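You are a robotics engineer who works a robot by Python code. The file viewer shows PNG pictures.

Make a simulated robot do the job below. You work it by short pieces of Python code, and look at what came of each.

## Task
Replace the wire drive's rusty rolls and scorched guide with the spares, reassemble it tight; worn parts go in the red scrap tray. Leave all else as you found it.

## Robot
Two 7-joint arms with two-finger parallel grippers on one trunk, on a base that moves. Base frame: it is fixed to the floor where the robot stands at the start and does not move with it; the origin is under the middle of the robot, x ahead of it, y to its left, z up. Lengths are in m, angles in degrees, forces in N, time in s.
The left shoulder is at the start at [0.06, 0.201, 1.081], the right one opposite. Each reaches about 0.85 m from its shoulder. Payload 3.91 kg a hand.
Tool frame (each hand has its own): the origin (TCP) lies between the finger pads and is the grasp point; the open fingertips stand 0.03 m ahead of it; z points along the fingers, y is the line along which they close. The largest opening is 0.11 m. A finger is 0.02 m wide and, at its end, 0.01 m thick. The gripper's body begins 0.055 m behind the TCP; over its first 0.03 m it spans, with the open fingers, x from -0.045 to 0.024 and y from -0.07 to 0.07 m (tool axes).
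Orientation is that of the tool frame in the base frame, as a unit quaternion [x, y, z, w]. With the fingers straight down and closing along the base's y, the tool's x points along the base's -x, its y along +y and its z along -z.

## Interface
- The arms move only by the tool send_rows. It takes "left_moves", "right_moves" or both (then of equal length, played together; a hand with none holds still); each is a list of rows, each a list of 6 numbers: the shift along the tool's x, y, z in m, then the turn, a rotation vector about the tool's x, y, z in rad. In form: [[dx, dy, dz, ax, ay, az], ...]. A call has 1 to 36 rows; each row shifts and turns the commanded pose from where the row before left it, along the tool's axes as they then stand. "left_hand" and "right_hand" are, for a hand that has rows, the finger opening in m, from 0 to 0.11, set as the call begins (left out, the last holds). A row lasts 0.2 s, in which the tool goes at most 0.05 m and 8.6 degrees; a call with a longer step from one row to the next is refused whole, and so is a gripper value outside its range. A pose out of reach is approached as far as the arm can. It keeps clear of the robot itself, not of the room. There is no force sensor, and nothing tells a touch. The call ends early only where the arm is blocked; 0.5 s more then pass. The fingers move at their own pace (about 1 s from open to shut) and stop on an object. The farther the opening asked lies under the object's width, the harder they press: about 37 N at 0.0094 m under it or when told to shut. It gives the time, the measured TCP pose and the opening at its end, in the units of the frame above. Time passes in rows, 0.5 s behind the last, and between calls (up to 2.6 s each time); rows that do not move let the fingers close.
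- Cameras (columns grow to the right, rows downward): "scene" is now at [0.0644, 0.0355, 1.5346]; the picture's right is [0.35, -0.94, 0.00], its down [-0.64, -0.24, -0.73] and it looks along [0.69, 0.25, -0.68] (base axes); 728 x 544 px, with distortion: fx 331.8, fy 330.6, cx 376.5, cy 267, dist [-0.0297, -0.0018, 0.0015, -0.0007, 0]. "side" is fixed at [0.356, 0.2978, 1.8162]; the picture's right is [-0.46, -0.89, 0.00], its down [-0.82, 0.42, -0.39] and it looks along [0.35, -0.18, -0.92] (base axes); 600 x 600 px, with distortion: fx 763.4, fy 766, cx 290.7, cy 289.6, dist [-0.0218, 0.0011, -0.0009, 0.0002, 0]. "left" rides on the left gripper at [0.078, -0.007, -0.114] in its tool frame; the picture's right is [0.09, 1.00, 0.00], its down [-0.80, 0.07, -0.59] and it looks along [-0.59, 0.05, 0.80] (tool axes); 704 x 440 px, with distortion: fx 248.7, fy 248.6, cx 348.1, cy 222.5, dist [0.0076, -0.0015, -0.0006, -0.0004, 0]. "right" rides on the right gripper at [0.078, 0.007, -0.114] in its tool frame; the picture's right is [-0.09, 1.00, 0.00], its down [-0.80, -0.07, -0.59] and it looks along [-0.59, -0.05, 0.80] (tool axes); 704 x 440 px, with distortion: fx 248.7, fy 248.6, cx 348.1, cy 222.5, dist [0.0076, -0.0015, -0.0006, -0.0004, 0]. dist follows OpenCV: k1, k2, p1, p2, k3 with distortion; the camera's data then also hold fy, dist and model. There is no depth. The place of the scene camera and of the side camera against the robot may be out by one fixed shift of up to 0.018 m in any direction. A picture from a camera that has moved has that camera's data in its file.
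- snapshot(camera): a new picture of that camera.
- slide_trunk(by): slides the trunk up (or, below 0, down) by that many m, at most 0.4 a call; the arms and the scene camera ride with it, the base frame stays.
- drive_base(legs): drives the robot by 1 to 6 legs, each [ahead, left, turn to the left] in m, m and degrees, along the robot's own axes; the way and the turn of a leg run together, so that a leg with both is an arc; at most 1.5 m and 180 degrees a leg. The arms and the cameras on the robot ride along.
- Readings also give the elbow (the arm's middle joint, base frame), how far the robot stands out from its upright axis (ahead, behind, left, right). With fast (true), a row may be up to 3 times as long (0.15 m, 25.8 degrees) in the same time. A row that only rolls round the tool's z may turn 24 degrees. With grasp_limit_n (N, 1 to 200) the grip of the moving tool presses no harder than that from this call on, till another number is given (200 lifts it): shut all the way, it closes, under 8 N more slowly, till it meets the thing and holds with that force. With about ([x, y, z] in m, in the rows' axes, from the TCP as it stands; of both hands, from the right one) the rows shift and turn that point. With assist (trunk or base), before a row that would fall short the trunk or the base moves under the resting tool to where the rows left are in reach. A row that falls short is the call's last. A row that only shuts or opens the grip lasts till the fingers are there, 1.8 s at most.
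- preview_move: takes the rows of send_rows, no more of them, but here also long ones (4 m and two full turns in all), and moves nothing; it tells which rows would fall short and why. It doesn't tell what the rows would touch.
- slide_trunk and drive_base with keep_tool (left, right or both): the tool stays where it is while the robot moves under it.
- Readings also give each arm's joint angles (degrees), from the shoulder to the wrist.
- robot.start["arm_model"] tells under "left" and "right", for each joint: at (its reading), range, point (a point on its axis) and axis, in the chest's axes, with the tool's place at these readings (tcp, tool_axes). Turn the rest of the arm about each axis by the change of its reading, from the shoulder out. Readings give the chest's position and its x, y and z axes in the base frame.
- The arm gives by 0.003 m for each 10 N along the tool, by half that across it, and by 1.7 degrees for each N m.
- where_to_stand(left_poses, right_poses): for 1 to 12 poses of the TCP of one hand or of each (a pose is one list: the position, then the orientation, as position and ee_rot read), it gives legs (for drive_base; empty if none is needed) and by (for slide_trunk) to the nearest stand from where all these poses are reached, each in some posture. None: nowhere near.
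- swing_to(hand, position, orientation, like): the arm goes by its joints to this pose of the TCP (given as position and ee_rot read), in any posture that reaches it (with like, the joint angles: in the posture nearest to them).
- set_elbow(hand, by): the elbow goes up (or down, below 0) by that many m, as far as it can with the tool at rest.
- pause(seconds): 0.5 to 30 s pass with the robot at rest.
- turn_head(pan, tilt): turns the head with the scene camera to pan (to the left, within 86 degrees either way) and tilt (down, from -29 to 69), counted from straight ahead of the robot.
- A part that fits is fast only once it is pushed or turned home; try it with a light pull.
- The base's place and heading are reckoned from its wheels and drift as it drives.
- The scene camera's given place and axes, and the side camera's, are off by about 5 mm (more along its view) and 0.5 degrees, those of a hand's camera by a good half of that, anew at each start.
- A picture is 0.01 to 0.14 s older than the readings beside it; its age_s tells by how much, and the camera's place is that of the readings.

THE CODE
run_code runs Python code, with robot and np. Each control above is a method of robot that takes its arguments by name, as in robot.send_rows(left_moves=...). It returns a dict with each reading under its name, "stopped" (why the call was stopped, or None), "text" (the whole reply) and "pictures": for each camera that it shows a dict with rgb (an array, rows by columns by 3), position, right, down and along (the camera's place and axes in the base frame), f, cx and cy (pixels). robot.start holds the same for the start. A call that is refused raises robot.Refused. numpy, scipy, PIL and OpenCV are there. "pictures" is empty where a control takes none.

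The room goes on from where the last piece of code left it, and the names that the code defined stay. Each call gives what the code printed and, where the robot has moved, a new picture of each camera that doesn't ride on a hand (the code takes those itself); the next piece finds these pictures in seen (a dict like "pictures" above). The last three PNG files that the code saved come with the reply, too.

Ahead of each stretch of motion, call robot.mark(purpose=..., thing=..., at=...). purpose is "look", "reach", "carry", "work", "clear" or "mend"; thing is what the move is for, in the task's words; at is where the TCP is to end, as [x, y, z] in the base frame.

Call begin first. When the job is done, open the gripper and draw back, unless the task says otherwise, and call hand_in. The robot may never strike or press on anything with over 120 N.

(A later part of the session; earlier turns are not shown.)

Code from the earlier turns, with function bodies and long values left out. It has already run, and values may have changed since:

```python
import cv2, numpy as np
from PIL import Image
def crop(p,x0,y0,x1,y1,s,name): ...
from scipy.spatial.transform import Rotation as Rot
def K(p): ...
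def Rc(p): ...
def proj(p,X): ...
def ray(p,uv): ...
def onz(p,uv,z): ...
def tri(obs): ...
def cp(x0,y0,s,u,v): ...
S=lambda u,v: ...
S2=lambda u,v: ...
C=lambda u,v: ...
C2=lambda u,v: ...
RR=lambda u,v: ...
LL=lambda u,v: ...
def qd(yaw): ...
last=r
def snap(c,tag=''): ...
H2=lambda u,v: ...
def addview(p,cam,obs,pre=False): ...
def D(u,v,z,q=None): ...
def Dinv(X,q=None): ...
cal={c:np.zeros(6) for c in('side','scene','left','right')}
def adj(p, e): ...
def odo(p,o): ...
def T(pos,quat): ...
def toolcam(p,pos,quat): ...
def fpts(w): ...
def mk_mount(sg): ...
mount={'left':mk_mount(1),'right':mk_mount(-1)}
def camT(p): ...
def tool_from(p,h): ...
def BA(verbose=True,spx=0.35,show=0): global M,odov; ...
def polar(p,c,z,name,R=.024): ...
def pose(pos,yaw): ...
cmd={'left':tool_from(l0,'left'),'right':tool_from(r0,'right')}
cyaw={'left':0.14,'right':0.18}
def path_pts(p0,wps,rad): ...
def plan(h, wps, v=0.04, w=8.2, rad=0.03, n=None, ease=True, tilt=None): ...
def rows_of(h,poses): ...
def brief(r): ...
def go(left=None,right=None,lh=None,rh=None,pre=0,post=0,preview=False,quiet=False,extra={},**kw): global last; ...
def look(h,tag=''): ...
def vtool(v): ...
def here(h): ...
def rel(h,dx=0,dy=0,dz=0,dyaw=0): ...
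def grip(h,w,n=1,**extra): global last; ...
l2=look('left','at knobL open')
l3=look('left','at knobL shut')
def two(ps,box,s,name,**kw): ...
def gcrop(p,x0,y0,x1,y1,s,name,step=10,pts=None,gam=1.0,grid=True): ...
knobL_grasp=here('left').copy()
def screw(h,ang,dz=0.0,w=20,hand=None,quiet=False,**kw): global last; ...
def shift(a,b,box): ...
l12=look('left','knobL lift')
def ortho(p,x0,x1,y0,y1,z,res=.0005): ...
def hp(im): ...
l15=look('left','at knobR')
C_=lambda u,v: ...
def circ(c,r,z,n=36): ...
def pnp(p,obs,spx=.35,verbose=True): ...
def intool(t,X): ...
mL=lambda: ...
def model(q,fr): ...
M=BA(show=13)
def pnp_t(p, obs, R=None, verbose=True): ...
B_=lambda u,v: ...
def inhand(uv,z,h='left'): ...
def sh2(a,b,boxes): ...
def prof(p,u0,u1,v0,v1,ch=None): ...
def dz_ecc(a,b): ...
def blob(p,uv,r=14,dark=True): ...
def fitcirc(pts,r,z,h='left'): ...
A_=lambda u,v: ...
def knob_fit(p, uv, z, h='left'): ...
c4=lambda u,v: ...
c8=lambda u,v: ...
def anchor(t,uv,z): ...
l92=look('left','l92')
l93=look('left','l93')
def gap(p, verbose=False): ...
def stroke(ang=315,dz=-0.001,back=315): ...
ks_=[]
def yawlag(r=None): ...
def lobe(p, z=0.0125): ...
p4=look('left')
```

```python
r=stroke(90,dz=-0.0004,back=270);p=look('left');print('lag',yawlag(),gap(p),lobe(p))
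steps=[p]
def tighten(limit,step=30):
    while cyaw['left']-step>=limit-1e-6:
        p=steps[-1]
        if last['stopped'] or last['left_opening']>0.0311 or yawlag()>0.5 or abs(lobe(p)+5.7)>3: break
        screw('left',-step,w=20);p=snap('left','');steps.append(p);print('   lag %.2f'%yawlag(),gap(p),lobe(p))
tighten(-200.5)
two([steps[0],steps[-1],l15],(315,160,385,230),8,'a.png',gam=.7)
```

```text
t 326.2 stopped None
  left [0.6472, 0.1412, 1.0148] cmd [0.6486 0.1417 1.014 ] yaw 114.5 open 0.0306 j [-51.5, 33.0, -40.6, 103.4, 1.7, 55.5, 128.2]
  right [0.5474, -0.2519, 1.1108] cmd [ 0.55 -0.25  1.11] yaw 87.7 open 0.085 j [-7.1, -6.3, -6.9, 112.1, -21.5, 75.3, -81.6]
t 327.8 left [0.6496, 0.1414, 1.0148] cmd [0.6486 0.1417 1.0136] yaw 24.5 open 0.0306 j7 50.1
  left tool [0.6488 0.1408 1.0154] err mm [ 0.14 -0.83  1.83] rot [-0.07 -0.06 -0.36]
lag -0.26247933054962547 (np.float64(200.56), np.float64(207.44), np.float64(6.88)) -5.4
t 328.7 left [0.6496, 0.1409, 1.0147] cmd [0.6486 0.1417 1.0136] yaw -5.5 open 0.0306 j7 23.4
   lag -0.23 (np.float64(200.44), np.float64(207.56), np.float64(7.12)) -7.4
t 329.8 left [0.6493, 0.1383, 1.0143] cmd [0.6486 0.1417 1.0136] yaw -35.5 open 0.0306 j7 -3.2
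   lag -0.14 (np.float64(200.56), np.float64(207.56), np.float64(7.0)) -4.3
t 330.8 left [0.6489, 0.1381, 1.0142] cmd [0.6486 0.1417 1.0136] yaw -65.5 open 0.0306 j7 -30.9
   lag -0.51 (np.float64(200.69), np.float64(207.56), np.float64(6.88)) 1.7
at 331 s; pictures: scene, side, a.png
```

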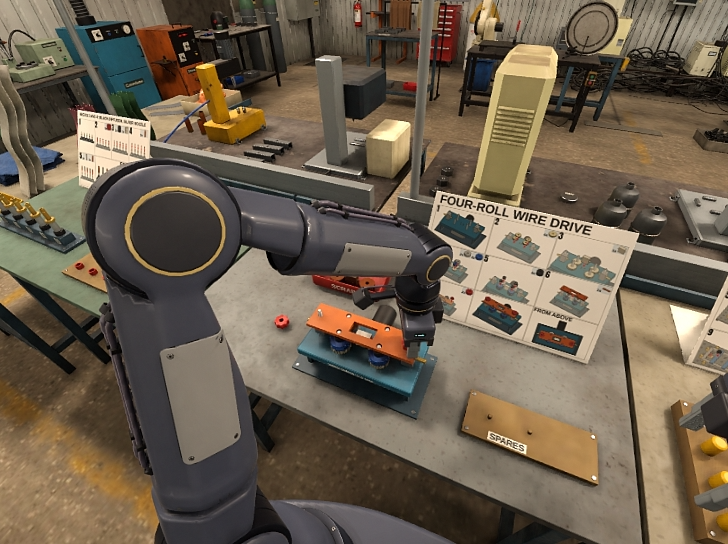

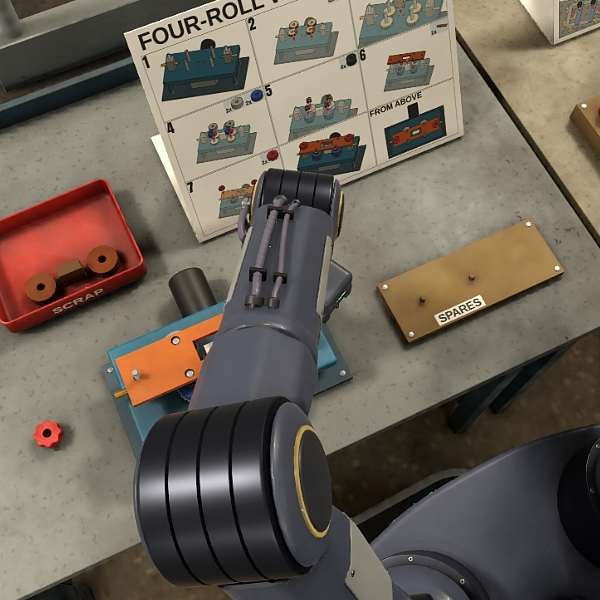

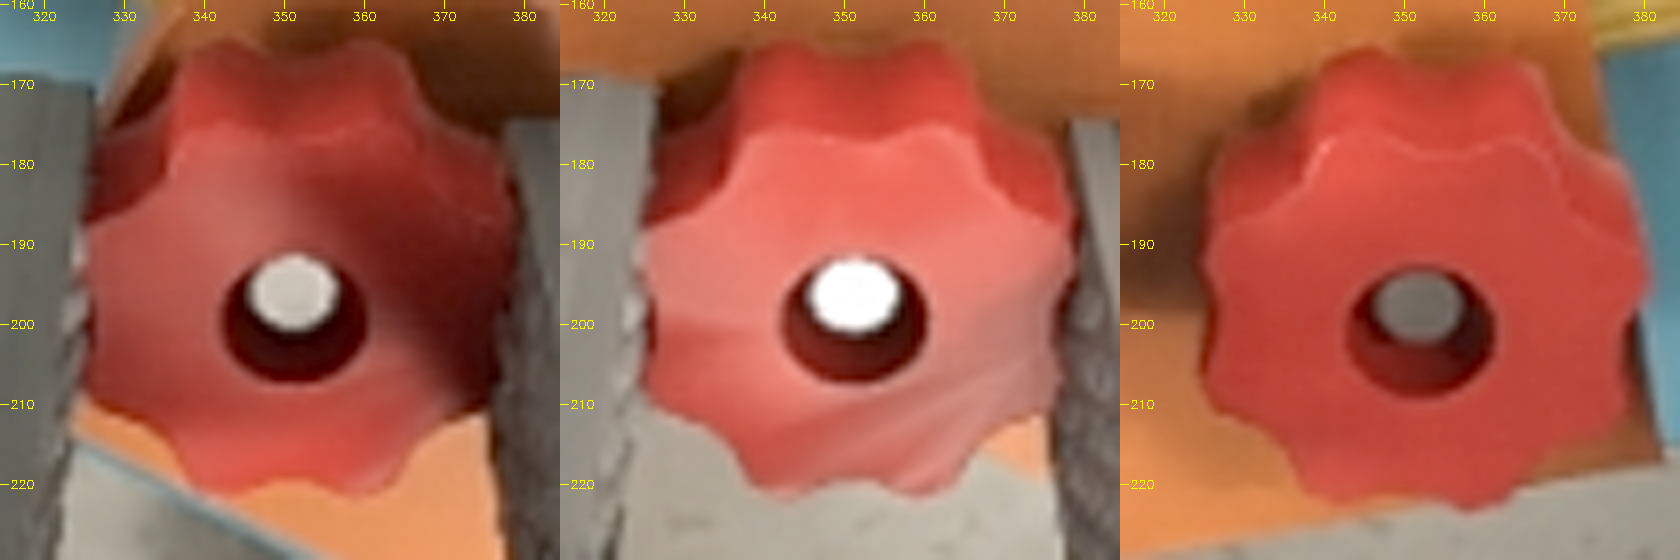

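```python
def tighten(limit,step=30,nmax=9):
    for i in range(nmax):
        if cyaw['left']-step<limit-1e-6: break
        screw('left',-step,w=20);p=snap('left','');steps.append(p);print('   lag %.2f'%yawlag(),gap(p),lobe(p))
        if last['stopped'] or last['left_opening']>0.0310 or yawlag()>0.3: break
n0=len(steps)
tighten(-200.5,step=22.5,nmax=3)
two(steps[n0-1:],(315,160,385,230),6,'a.png',gam=.7)
```

```text
t 331.7 left [0.6483, 0.1384, 1.0151] cmd [0.6486 0.1417 1.0136] yaw -88.0 open 0.0306 j7 -51.2
   lag -0.22 (np.float64(200.69), np.float64(207.56), np.float64(6.88)) -3.3
t 332.7 left [0.648, 0.1385, 1.015] cmd [0.6486 0.1417 1.0136] yaw -110.5 open 0.0306 j7 -72.2
   lag -0.37 (np.float64(200.69), np.float64(207.56), np.float64(6.88)) -5.9
t 333.6 left [0.6478, 0.1388, 1.015] cmd [0.6486 0.1417 1.0136] yaw -133.0 open 0.0306 j7 -93.0
   lag 0.39 (np.float64(200.94), np.float64(207.94), np.float64(7.0)) -5.2
at 334 s; pictures: scene, side, a.png
```

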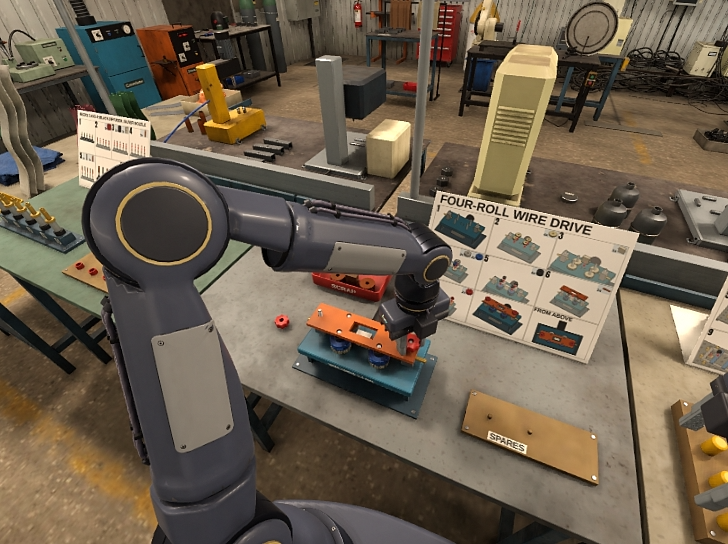

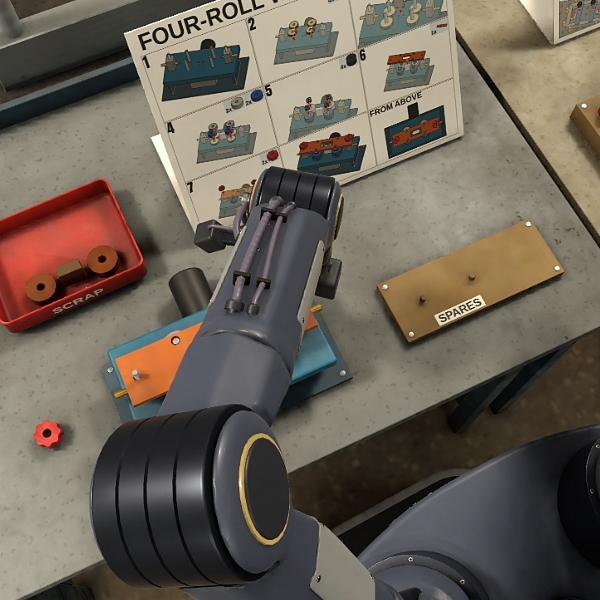

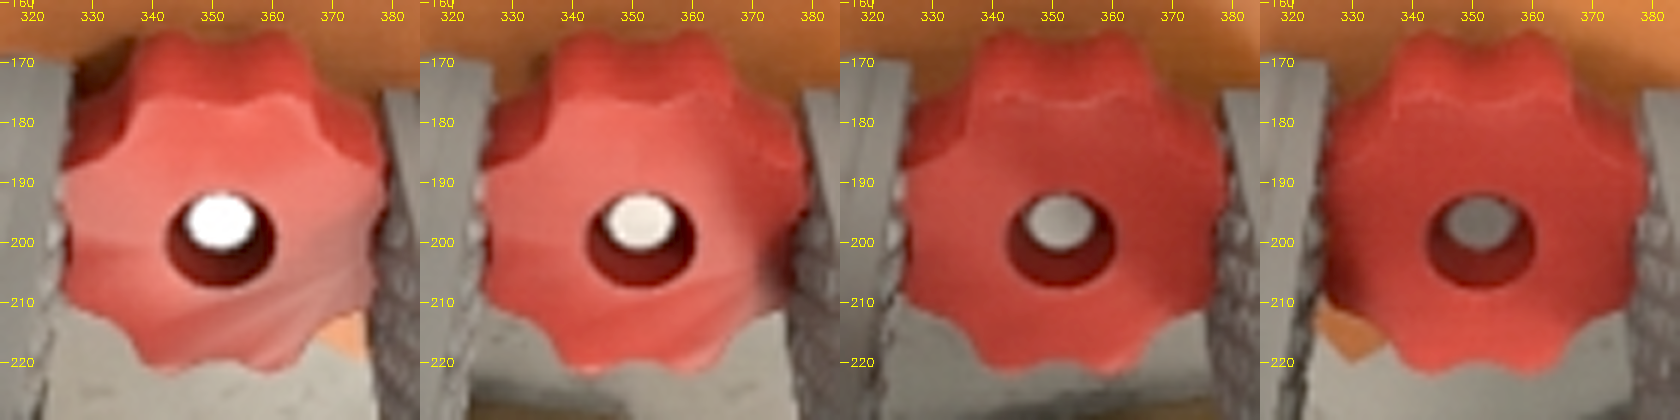

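```python
n0=len(steps)
for i in range(3):
    screw('left',-8,w=20);p=snap('left','');steps.append(p);print('   lag %.2f'%yawlag(),gap(p),lobe(p))
    if last['stopped'] or last['left_opening']>0.0312 or yawlag()>1.2: break
two(steps[n0-1:],(315,160,385,230),6,'a.png',gam=.7)
```

```text
t 334.3 left [0.6473, 0.1398, 1.0144] cmd [0.6486 0.1417 1.0136] yaw -141.0 open 0.0306 j7 -99.8
   lag 1.13 (np.float64(201.19), np.float64(208.31), np.float64(7.12)) -7.8
t 335.0 left [0.6475, 0.14, 1.0144] cmd [0.6486 0.1417 1.0136] yaw -149.0 open 0.0306 j7 -106.9
   lag 1.16 (np.float64(201.44), np.float64(208.44), np.float64(7.0)) -8.2
t 335.8 left [0.6485, 0.1398, 1.0148] cmd [0.6486 0.1417 1.0136] yaw -157.0 open 0.0314 j7 -114.4
   lag 1.01 (np.float64(202.44), np.float64(209.31), np.float64(6.88)) -9.5
at 336 s; pictures: scene, side, a.png
```

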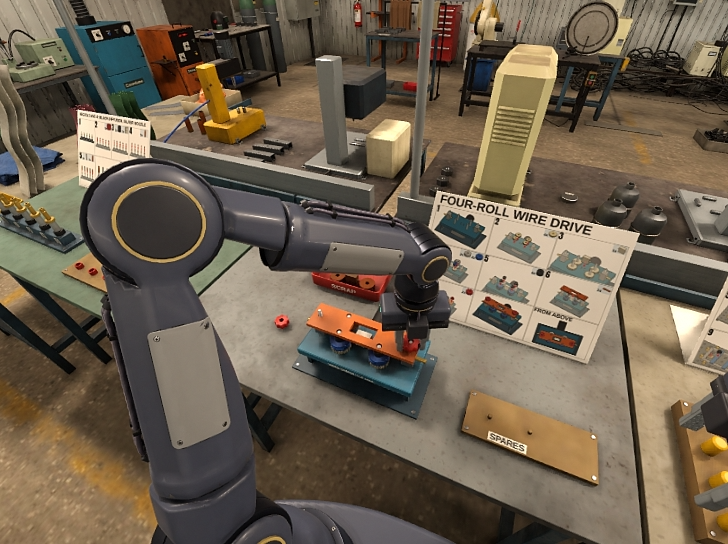

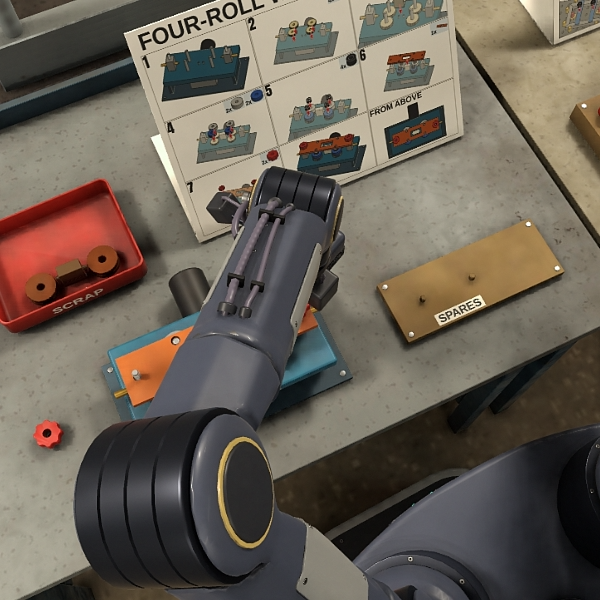

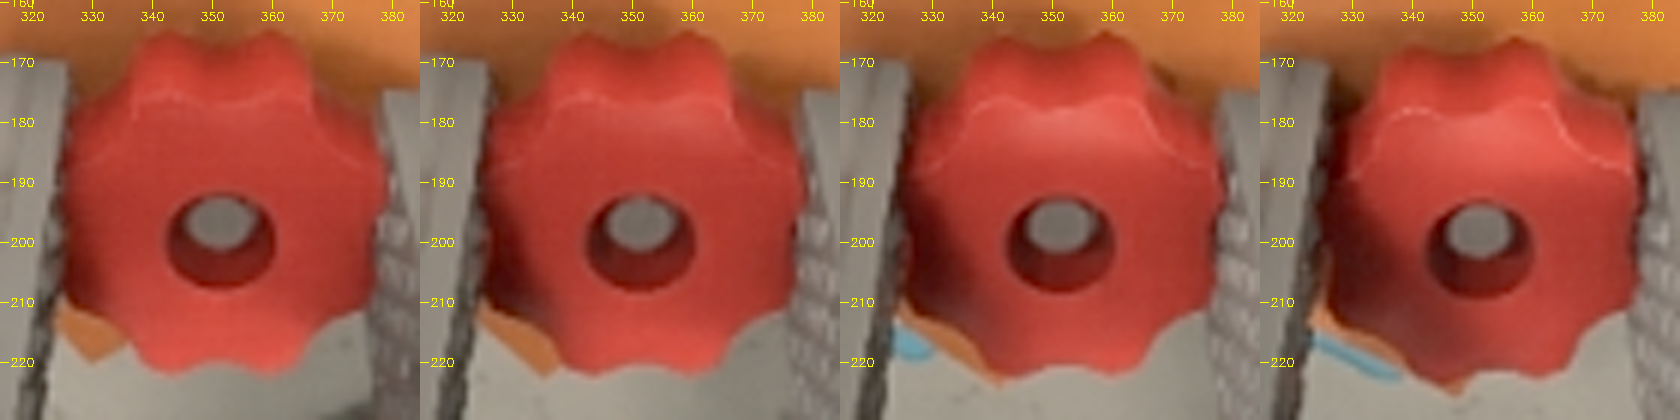

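```python
def lobe2(p,z=0.0125):
    a,b,g=gap(p);c0=inhand((351.3,b-8.0),z);m=adj(mount['left'],cal['left'])
    th=np.radians(np.arange(180-45,180+45,1.0));rr=np.arange(0.0125,0.0195,0.0001)
    Pn=np.stack([c0[0]+np.outer(np.cos(th),rr).ravel(),c0[1]+np.outer(np.sin(th),rr).ravel(),np.full(len(th)*len(rr),z)],1)
    U=proj(m,Pn).astype(np.float32).reshape(len(th),len(rr),2)
    im=cv2.remap(p['rgb'],U[...,0],U[...,1],cv2.INTER_CUBIC).astype(np.float32)
    f=(im[...,0]-2.2*im[...,1]+1.2*im[...,2])/(im[...,0]+10)
    ins=f[:,:6].mean(1,keepdims=True);out=f[:,-6:].mean(1,keepdims=True)
    e=np.clip((f-out)/(ins-out),0,1).sum(1)
    A=np.stack([np.cos(8*th),np.sin(8*th),np.ones_like(th),th-np.pi],1);c=np.linalg.lstsq(A,e,rcond=None)[0]
    return round(float(np.degrees(np.arctan2(c[1],c[0])/8)%45-22.5),1)
print('orig',lobe2(l15),lobe2(l3),lobe2(l2))
print([lobe2(p) for p in steps])
ims=[]
for p in steps[-4:]+[l15]:
    a,b,g=gap(p);c,im=knob_fit(p,(351.3,b-8.0),0.0125);im=im.copy()
    for an in np.arange(22.5,360,45): cv2.line(im,(220,220),(int(220+200*np.sin(np.radians(an))),int(220+200*np.cos(np.radians(an)))),(0,255,0),1)
    ims.append(im)
Image.fromarray(np.hstack(ims)).save('a.png')
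```

```text
orig -4.2 -4.3 -3.7
[-6.6, -4.9, -4.8, -5.5, -5.4, -4.6, -5.3, -5.4, -7.4, -11.1]
at 336 s; pictures: none, as the robot has not moved
```

View a.png

```text
The path a.png is not an absolute path, it should start with `/`. Maybe you meant /a.png?
```

```python
Image.fromarray(np.vstack([np.hstack(ims[:3]),np.hstack([ims[3],ims[4],ims[4]])])).save('k.png')
```

```text
at 336 s; pictures: k.png
```

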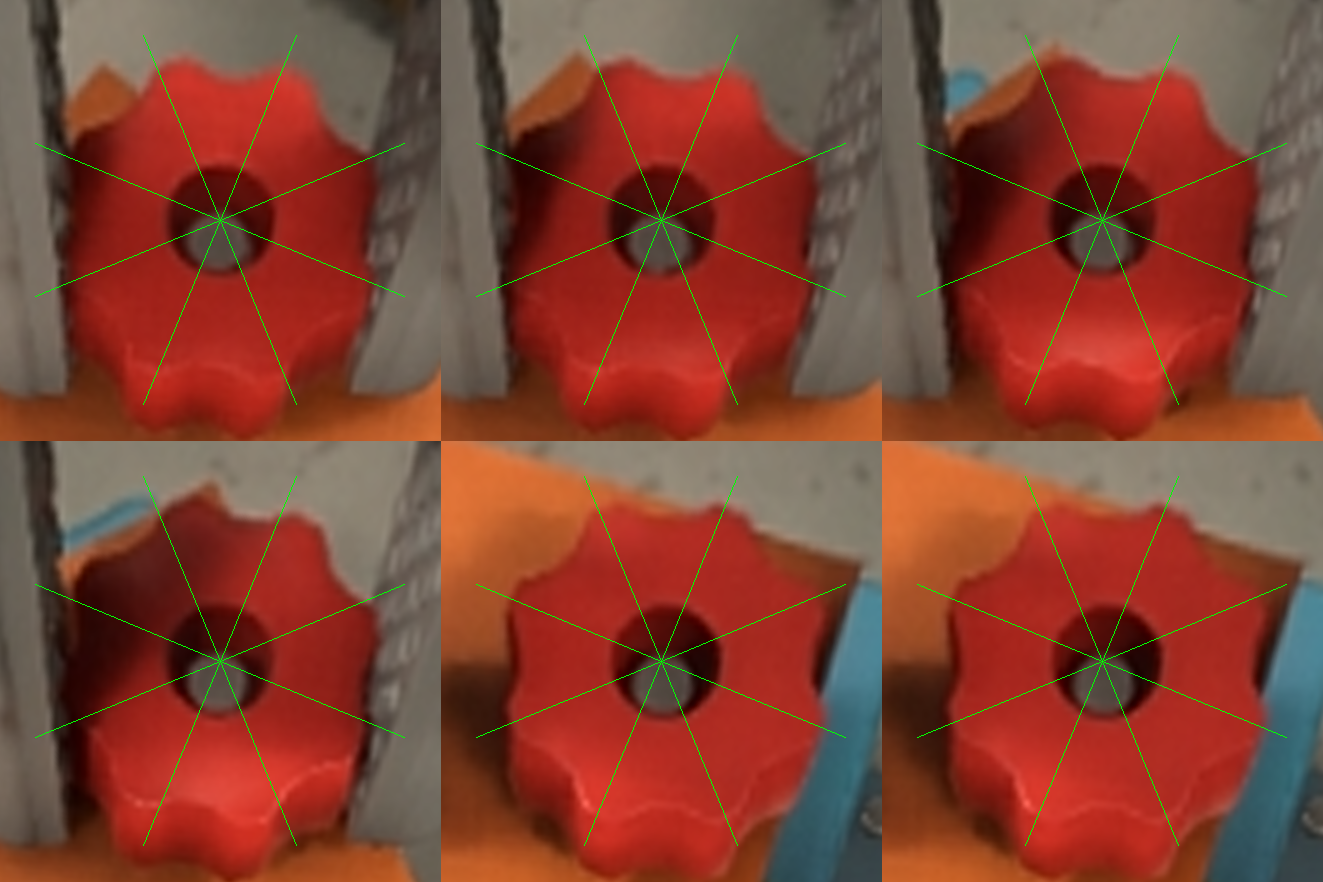

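```python
screw('left',-12,w=20);p=snap('left','');steps.append(p);print('   lag %.2f'%yawlag(),gap(p),lobe2(p))
def lobepic(ps,name='k.png'):
    ims=[]
    for p in ps:
        a,b,g=gap(p);c,im=knob_fit(p,(351.3,b-8.0),0.0125);im=im.copy()
        for an in np.arange(22.5,360,45): cv2.line(im,(220,220),(int(220+200*np.sin(np.radians(an))),int(220+200*np.cos(np.radians(an)))),(0,255,0),1)
        ims.append(im)
    Image.fromarray(np.hstack(ims)).save(name)
lobepic(steps[-3:])
```

```text
t 336.5 left [0.6484, 0.1397, 1.0151] cmd [0.6486 0.1417 1.0136] yaw -169.0 open 0.0325 j7 -125.6
   lag 0.82 (np.float64(201.81), np.float64(209.06), np.float64(7.25)) 20.1
at 336 s; pictures: scene, side, k.png
```

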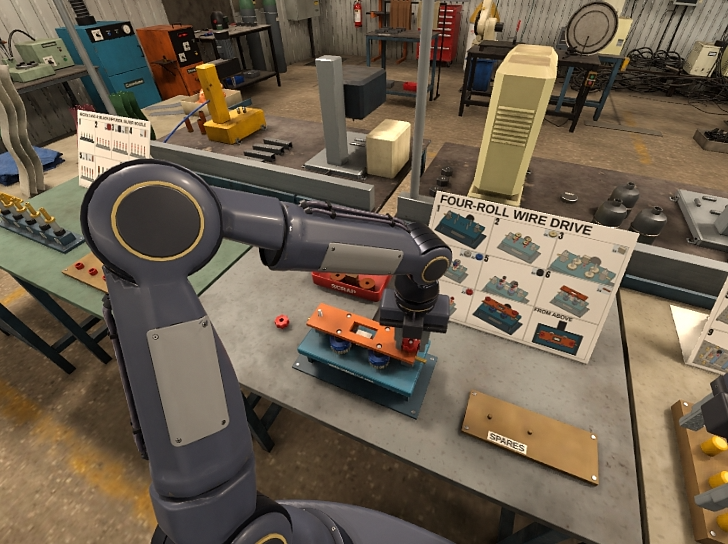

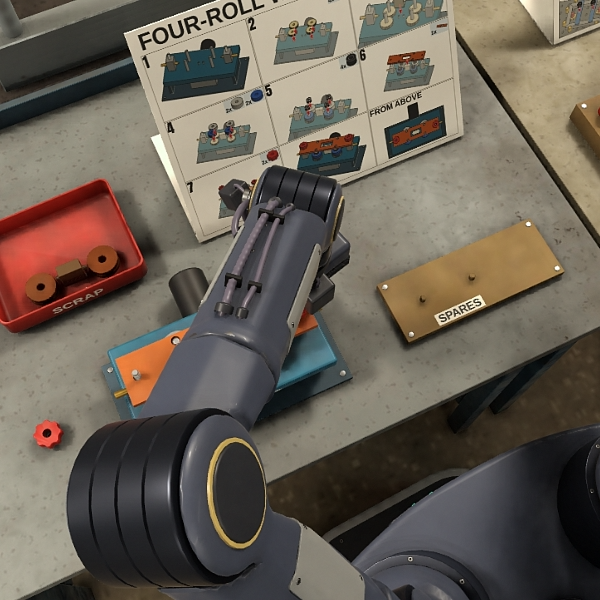

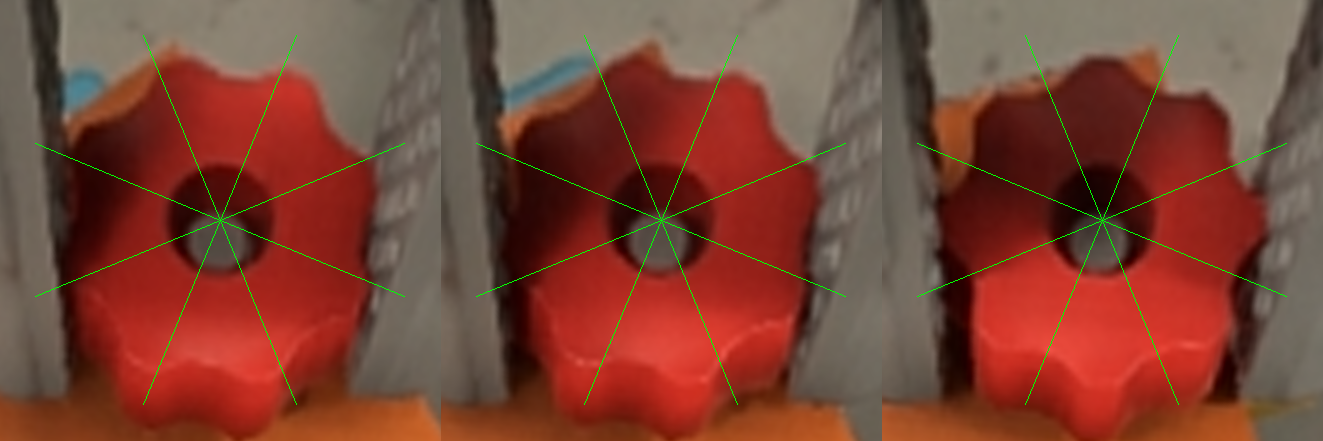

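```python
robot.mark(purpose='clear',thing='right knob',at=[0.6486,0.1417,1.055])
grip('left',0.05)
l94=look('left','l94')
robot.mark(purpose='reach',thing='left knob',at=[0.68,0.47,0.891])
h0=here('left')
WK=[[h0[0],h0[1],1.062,h0[3]+6],[0.676,0.44,1.062,-38],[0.6797,0.4693,0.99,-10],[0.6797,0.4693,0.918,6.0]]
go(left=WK,v=0.04,rad=0.02)
l95=look('left','l95')
gcrop(l95,270,110,430,260,5,'a.png')
two([l94,l15],(300,150,400,250),6,'b.png')
```

```text
t 337.5 stopped None
  left [0.6481, 0.1407, 1.0137] cmd [0.6486 0.1417 1.0136] yaw -169.0 open 0.0497 j [-5.6, 28.6, 20.6, 103.6, -32.1, 62.3, -126.3]
  right [0.5474, -0.2516, 1.1109] cmd [ 0.55 -0.25  1.11] yaw 87.7 open 0.085 j [-7.1, -6.3, -6.9, 112.0, -21.5, 75.3, -81.6]
  left tool [0.6481 0.1398 1.016 ] err mm [-0.49 -1.88  2.41] rot [ 0.12 -0.19 -0.03]
t 342.6 stopped None
  left [0.679, 0.4706, 0.9194] cmd [0.6797 0.4693 0.918 ] yaw 6.0 open 0.0497 j [14.8, 32.9, -17.0, 90.2, -10.9, 48.3, -16.2]
  right [0.5473, -0.2496, 1.1096] cmd [ 0.55 -0.25  1.11] yaw 87.7 open 0.085 j [-7.1, -6.4, -6.9, 112.1, -21.5, 75.3, -81.6]
  left tool [0.6781 0.4706 0.9192] err mm [-1.62  1.27  1.24] rot [ 0.01 -0.4  -0.18]
at 343 s; pictures: scene, side, a.png, b.png
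```

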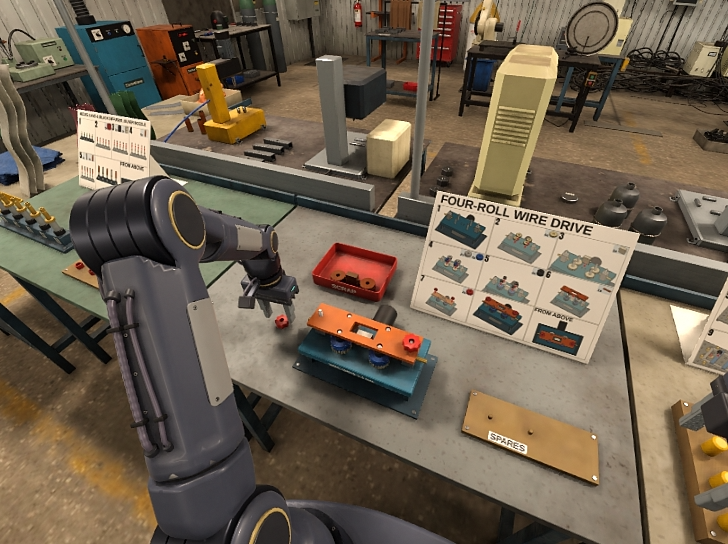

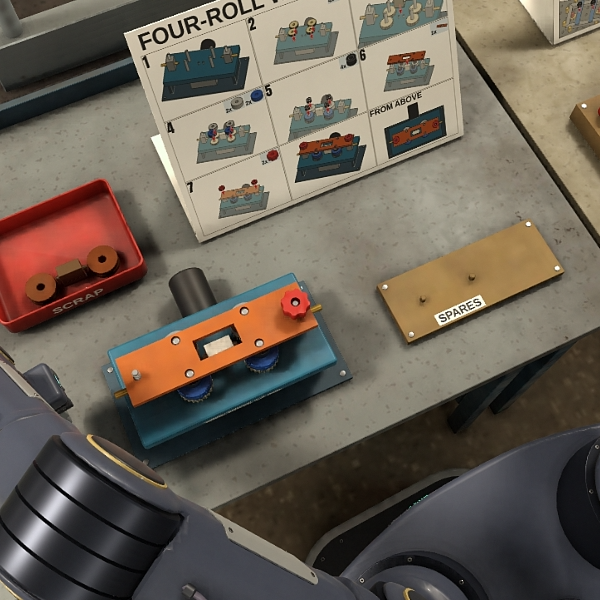

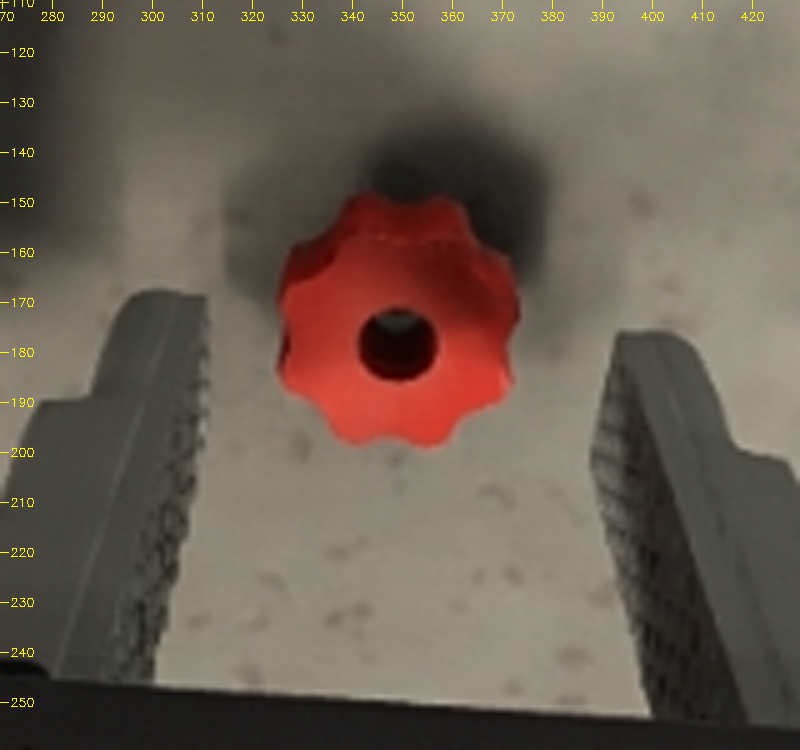

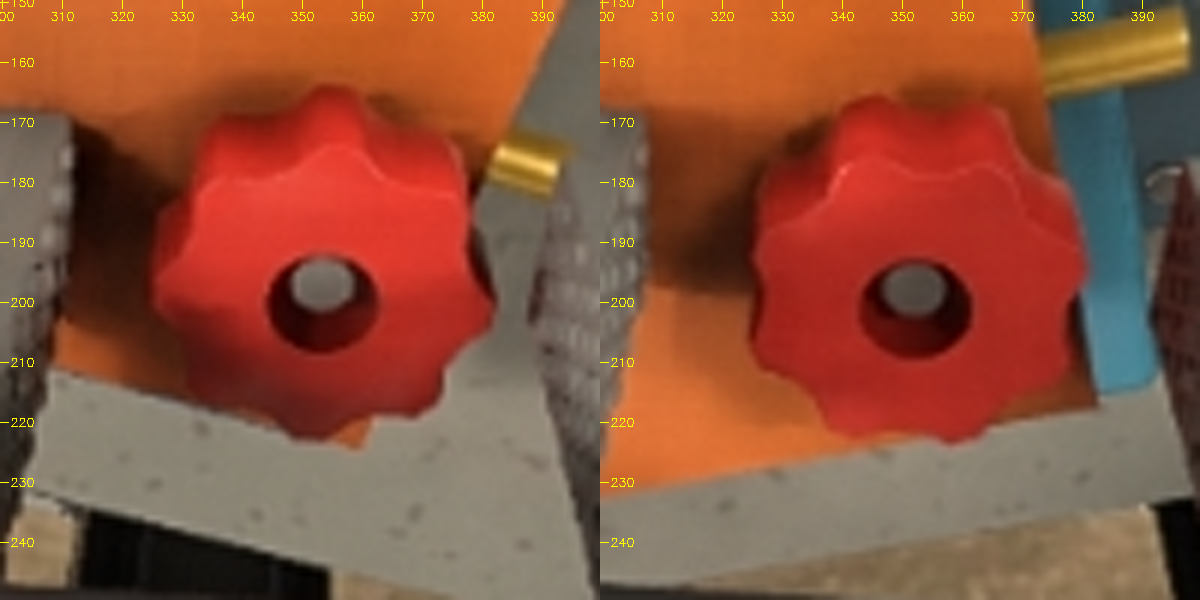

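```python
e=inhand((349.0,178.3),0.0410);print(e)
d=cmd['left'][:3,:3]@np.r_[e[0]-0.0001,e[1]+0.0003,0]
w=rel('left',d[0],d[1],0,0);w[2]=0.891
go(left=[w],v=0.015,quiet=True)
r=grip('left',0.0)
l96=look('left','l96');print(gap(l96))
assert 0.029<r['left_opening']<0.033
h0=here('left');tg=knobL_grasp[:2]
WK=[[h0[0],h0[1],0.99,h0[3]+45],[h0[0]-.003,h0[1]-.025,1.062,h0[3]+85],[tg[0],tg[1],1.064,147],[tg[0],tg[1],1.037,159.5]]
robot.mark(purpose='carry',thing='left knob',at=[float(tg[0]),float(tg[1]),1.0175])
go(left=WK,v=0.04,rad=0.02)
l97=look('left','l97')
ks=['pFL','pFR','pBL','pBR','plFL','plBL','wFL','wFR','wBL','wBR','studL','boltFL','boltBL']
pp=proj(l97['pc'],[M[k] for k in ks]);print(dict(zip(ks,pp.round(1).tolist())))
gcrop(l97,170,0,570,270,4,'a.png',pts=pp,gam=.8)
l12['pc']=adj(l12,cal['left'])
gcrop(l12,170,0,570,270,4,'b.png',pts=proj(l12['pc'],[M[k] for k in ks]),gam=.8)
```

```text
[ 0.0001 -0.0013  0.041 ]
t 345.4 stopped None
  left [0.6796, 0.4679, 0.8934] cmd [0.6798 0.4683 0.891 ] yaw 6.0 open 0.0306 j [15.7, 36.1, -16.9, 90.7, -10.7, 44.9, -16.0]
  right [0.5474, -0.2497, 1.1095] cmd [ 0.55 -0.25  1.11] yaw 87.7 open 0.085 j [-7.1, -6.3, -6.9, 112.0, -21.5, 75.3, -81.6]
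  left tool [0.6797 0.4665 0.8928] err mm [-0.14 -1.74  1.84] rot [-0.09 -0.19 -0.19]
(np.float64(194.06), np.float64(206.56), np.float64(12.5))
t 350.0 stopped None
  left [0.6572, 0.3368, 1.0387] cmd [0.6572 0.3366 1.037 ] yaw 159.5 open 0.0306 j [-35.1, 23.7, -52.1, 99.7, -1.1, 60.3, 146.0]
  right [0.5478, -0.2501, 1.1098] cmd [ 0.55 -0.25  1.11] yaw 87.7 open 0.085 j [-7.1, -6.3, -6.9, 112.1, -21.6, 75.2, -81.6]
  left tool [0.6572 0.3361 1.0392] err mm [ 0.01 -0.45  2.22] rot [-0.04  0.03 -0.34]
{'pFL': [430.0, 178.2], 'pFR': [555.5, 152.3], 'pBL': [427.7, 119.3], 'pBR': [574.1, 84.3], 'plFL': [340.2, 205.9], 'plBL': [318.2, 132.3], 'wFL': [454.0, 162.4], 'wFR': [531.6, 146.0], 'wBL': [454.8, 126.6], 'wBR': [539.8, 106.9], 'studL': [352.3, 177.9], 'boltFL': [333.0, 182.3], 'boltBL': [297.7, 64.5]}
at 350 s; pictures: scene, side, a.png, b.png
```

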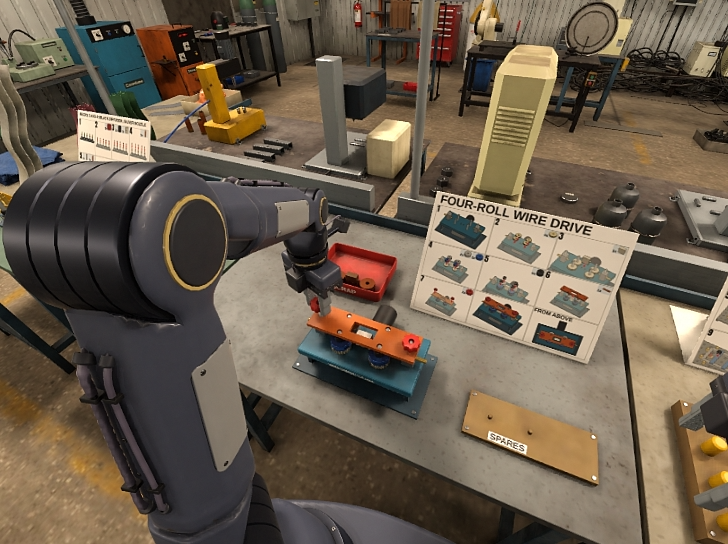

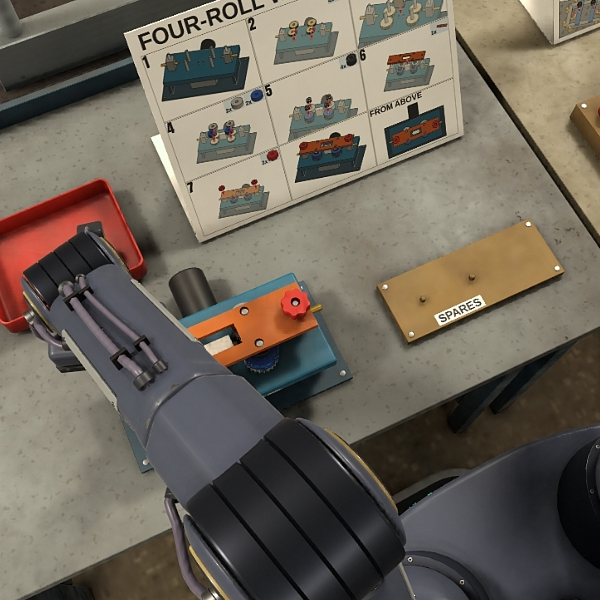

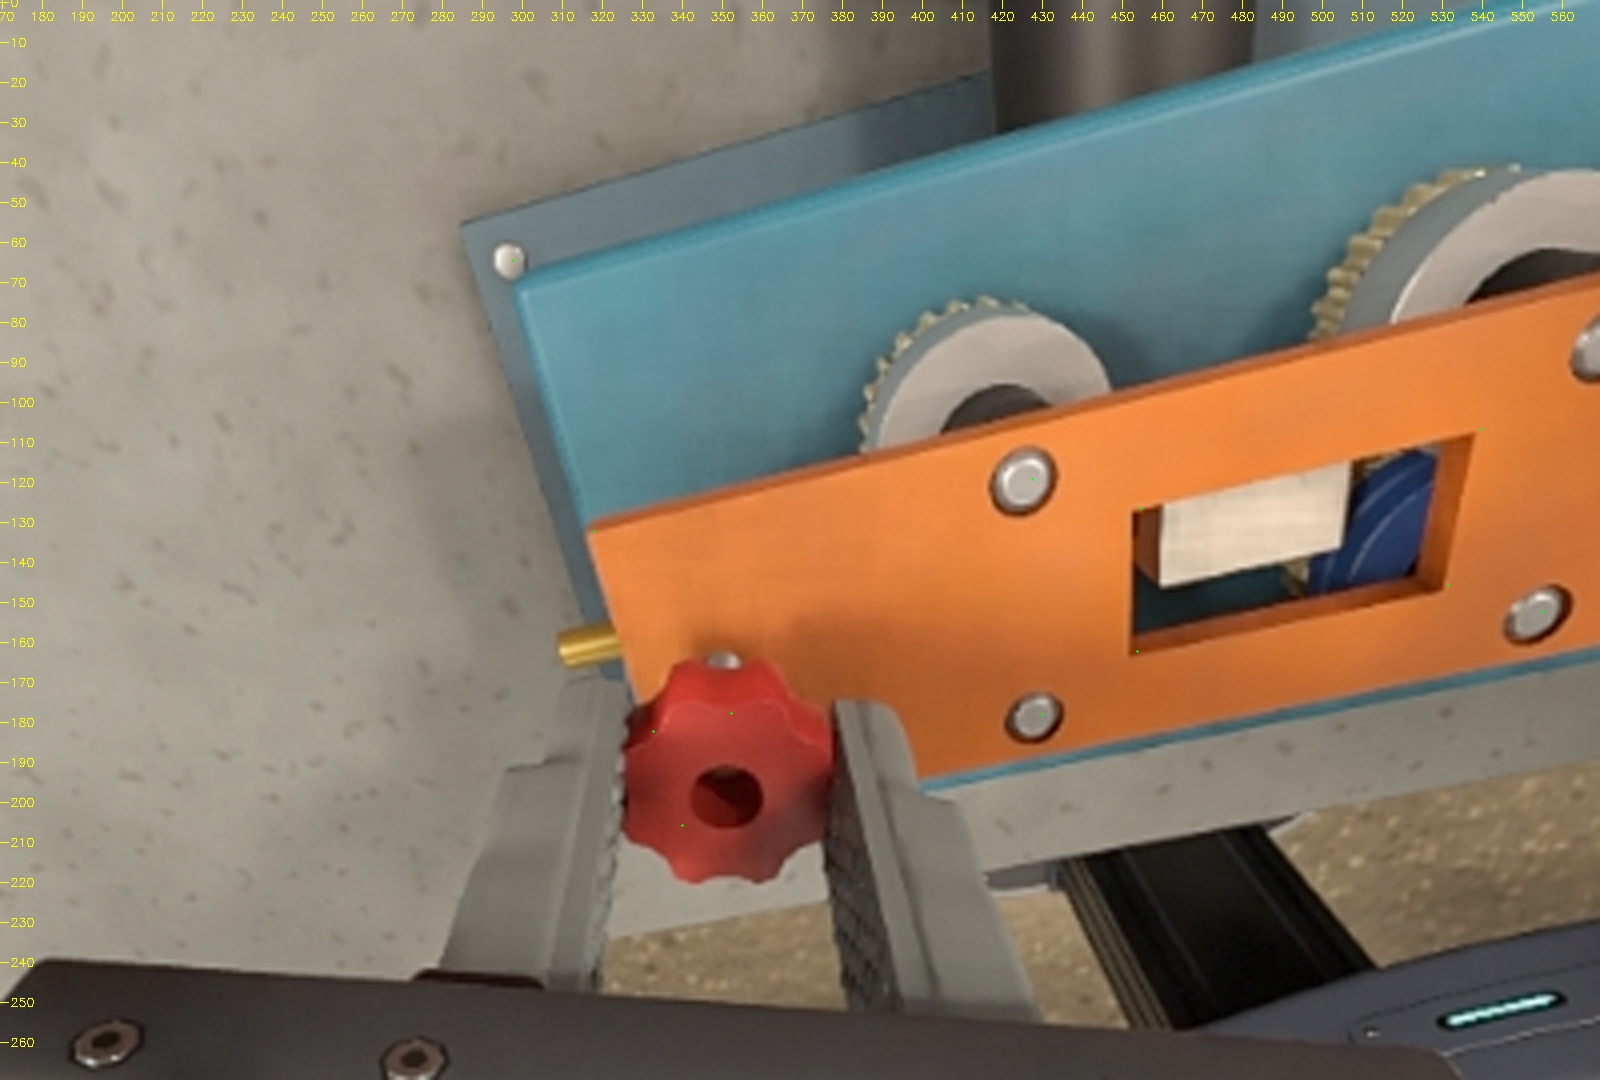

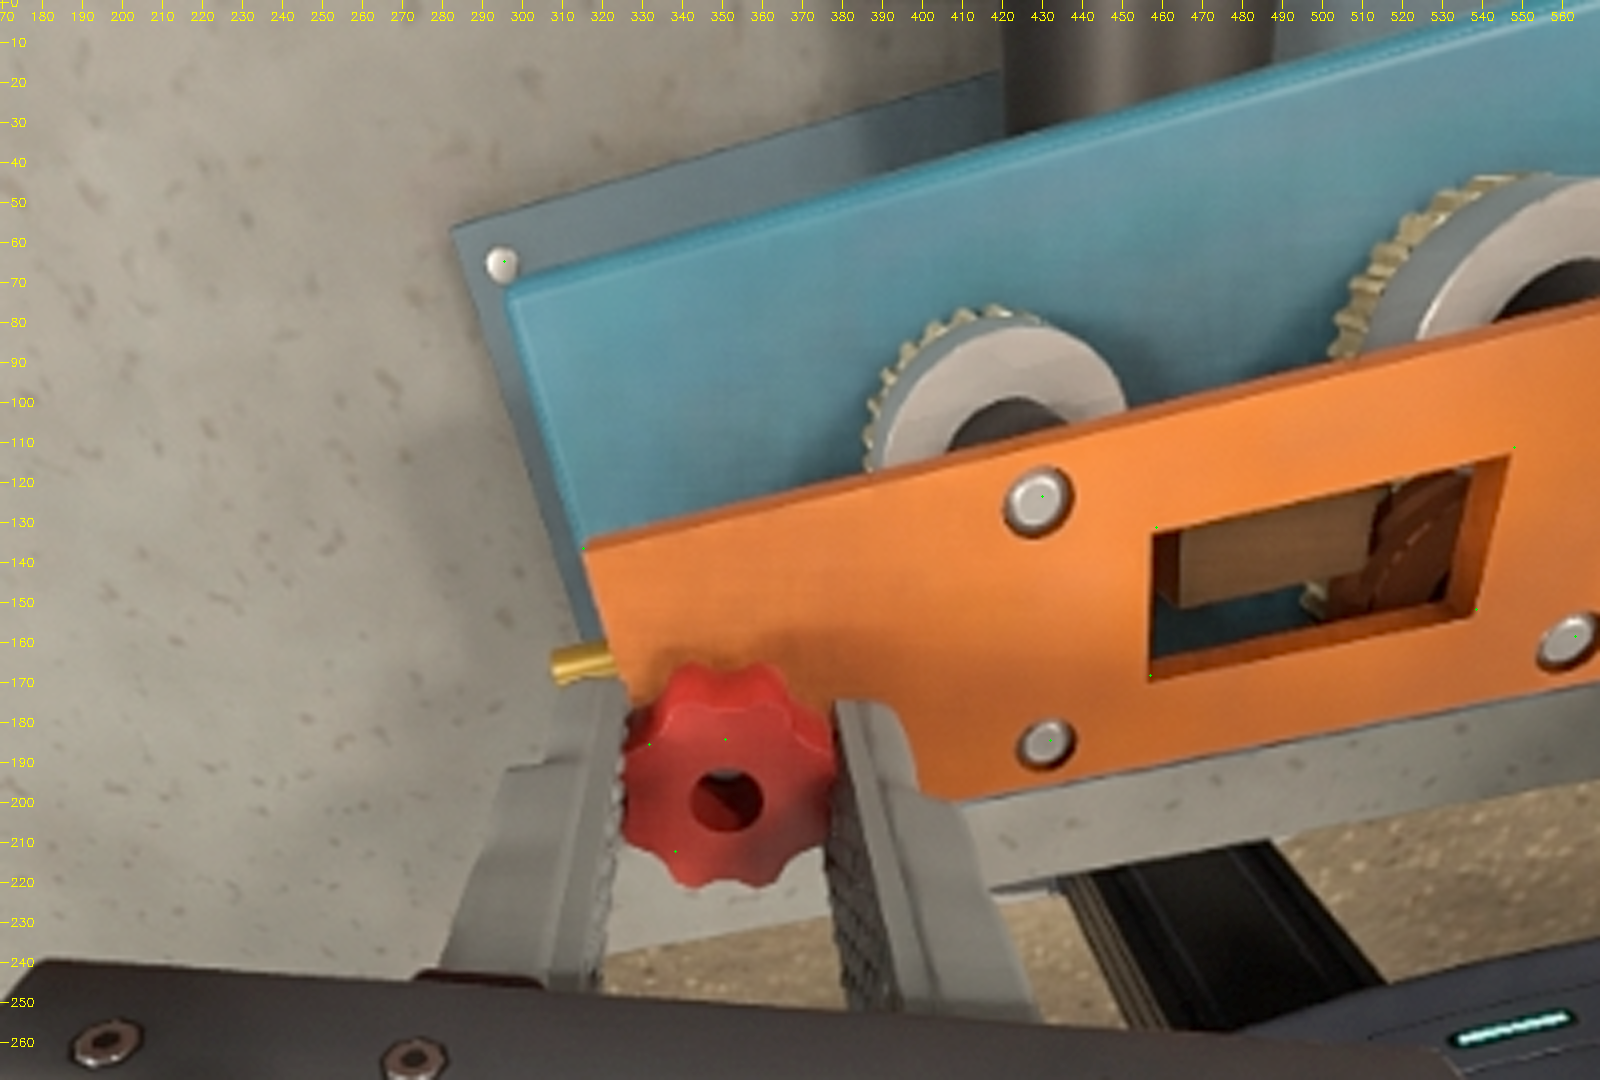

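```python
o97={'boltBL':c4(510,260),'tBL':c4(1023,478),'tFL':c4(1035,715),'tFR':c4(1539,610)}
o12={'boltBL':c4(502,265),'tBL':c4(1038,499),'tFL':c4(1046,741),'tFR':c4(1569,638)}
t12=pnp_t(l12,o12);t97=pnp_t(l97,o97)
print('stud in tool, ref',intool(t12,M['studL'])*1000,'now',intool(t97,M['studL'])*1000)
print('hole ref',inhand(c4(727,800),0.0135)*1000,'now',inhand(c4(727,796),0.0140)*1000)
print('stud foot front edge',inhand(c4(723,652),t97[2,3]-0.979)*1000)
two([l97,l12],(315,150,385,230),9,'k.png',gam=.8)
```

```text
tool [0.6572 0.3345 1.0294] -cmd [-0.03 -2.09  0.8 ] [ 0.05 -0.08 -0.07] res 0.07
tool [0.6566 0.3348 1.0384] -cmd [-0.61 -1.8   1.4 ] [ 0.12 -0.11 -0.35] res 0.41
stud in tool, ref [-0.3021 -0.5728 31.7348] now [ 0.3196 -0.4441 40.763 ]
hole ref [ 0.1876 -0.1303 13.5   ] now [ 0.5622 -0.1602 14.    ]
stud foot front edge [ 3.4827 -0.5155 59.4022]
at 350 s; pictures: k.png
```

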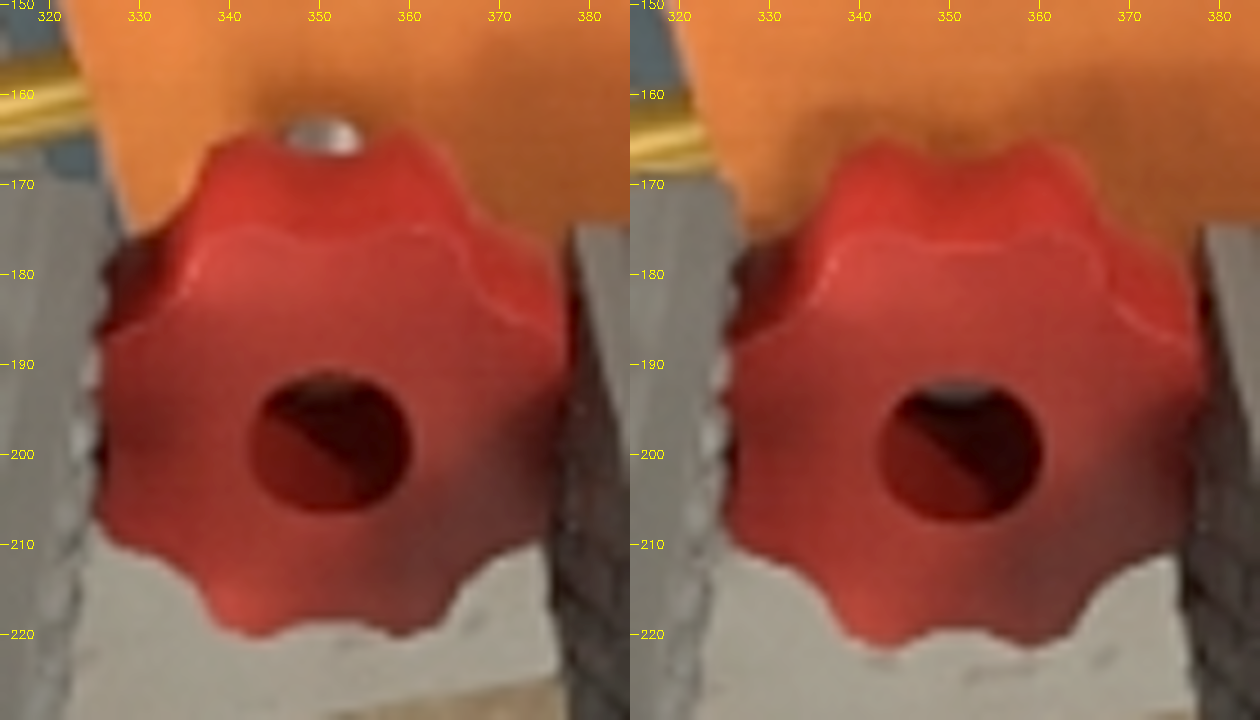

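```python
dd=cmd['left'][:3,:3]@np.r_[0,-0.0002,0]
w=rel('left',dd[0],dd[1],0);w[2]=1.0178
go(left=[w],v=0.005)
l98=look('left','l98');print(gap(l98))
two([l98,l92],(315,150,385,230),9,'k.png',gam=.8)
```

```text
t 351.4 stopped None
  left [0.657, 0.3345, 1.0214] cmd [0.6573 0.3368 1.0178] yaw 159.5 open 0.0306 j [-33.4, 25.5, -51.3, 101.0, 0.0, 57.5, 144.9]
  right [0.5476, -0.25, 1.1098] cmd [ 0.55 -0.25  1.11] yaw 87.7 open 0.085 j [-7.1, -6.2, -7.0, 112.1, -21.6, 75.2, -81.7]
  left tool [0.6571 0.3352 1.0217] err mm [-0.15 -1.53  3.91] rot [ 0.12  0.2  -0.48]
(np.float64(205.19), np.float64(206.56), np.float64(1.38))
at 351 s; pictures: scene, side, k.png
```

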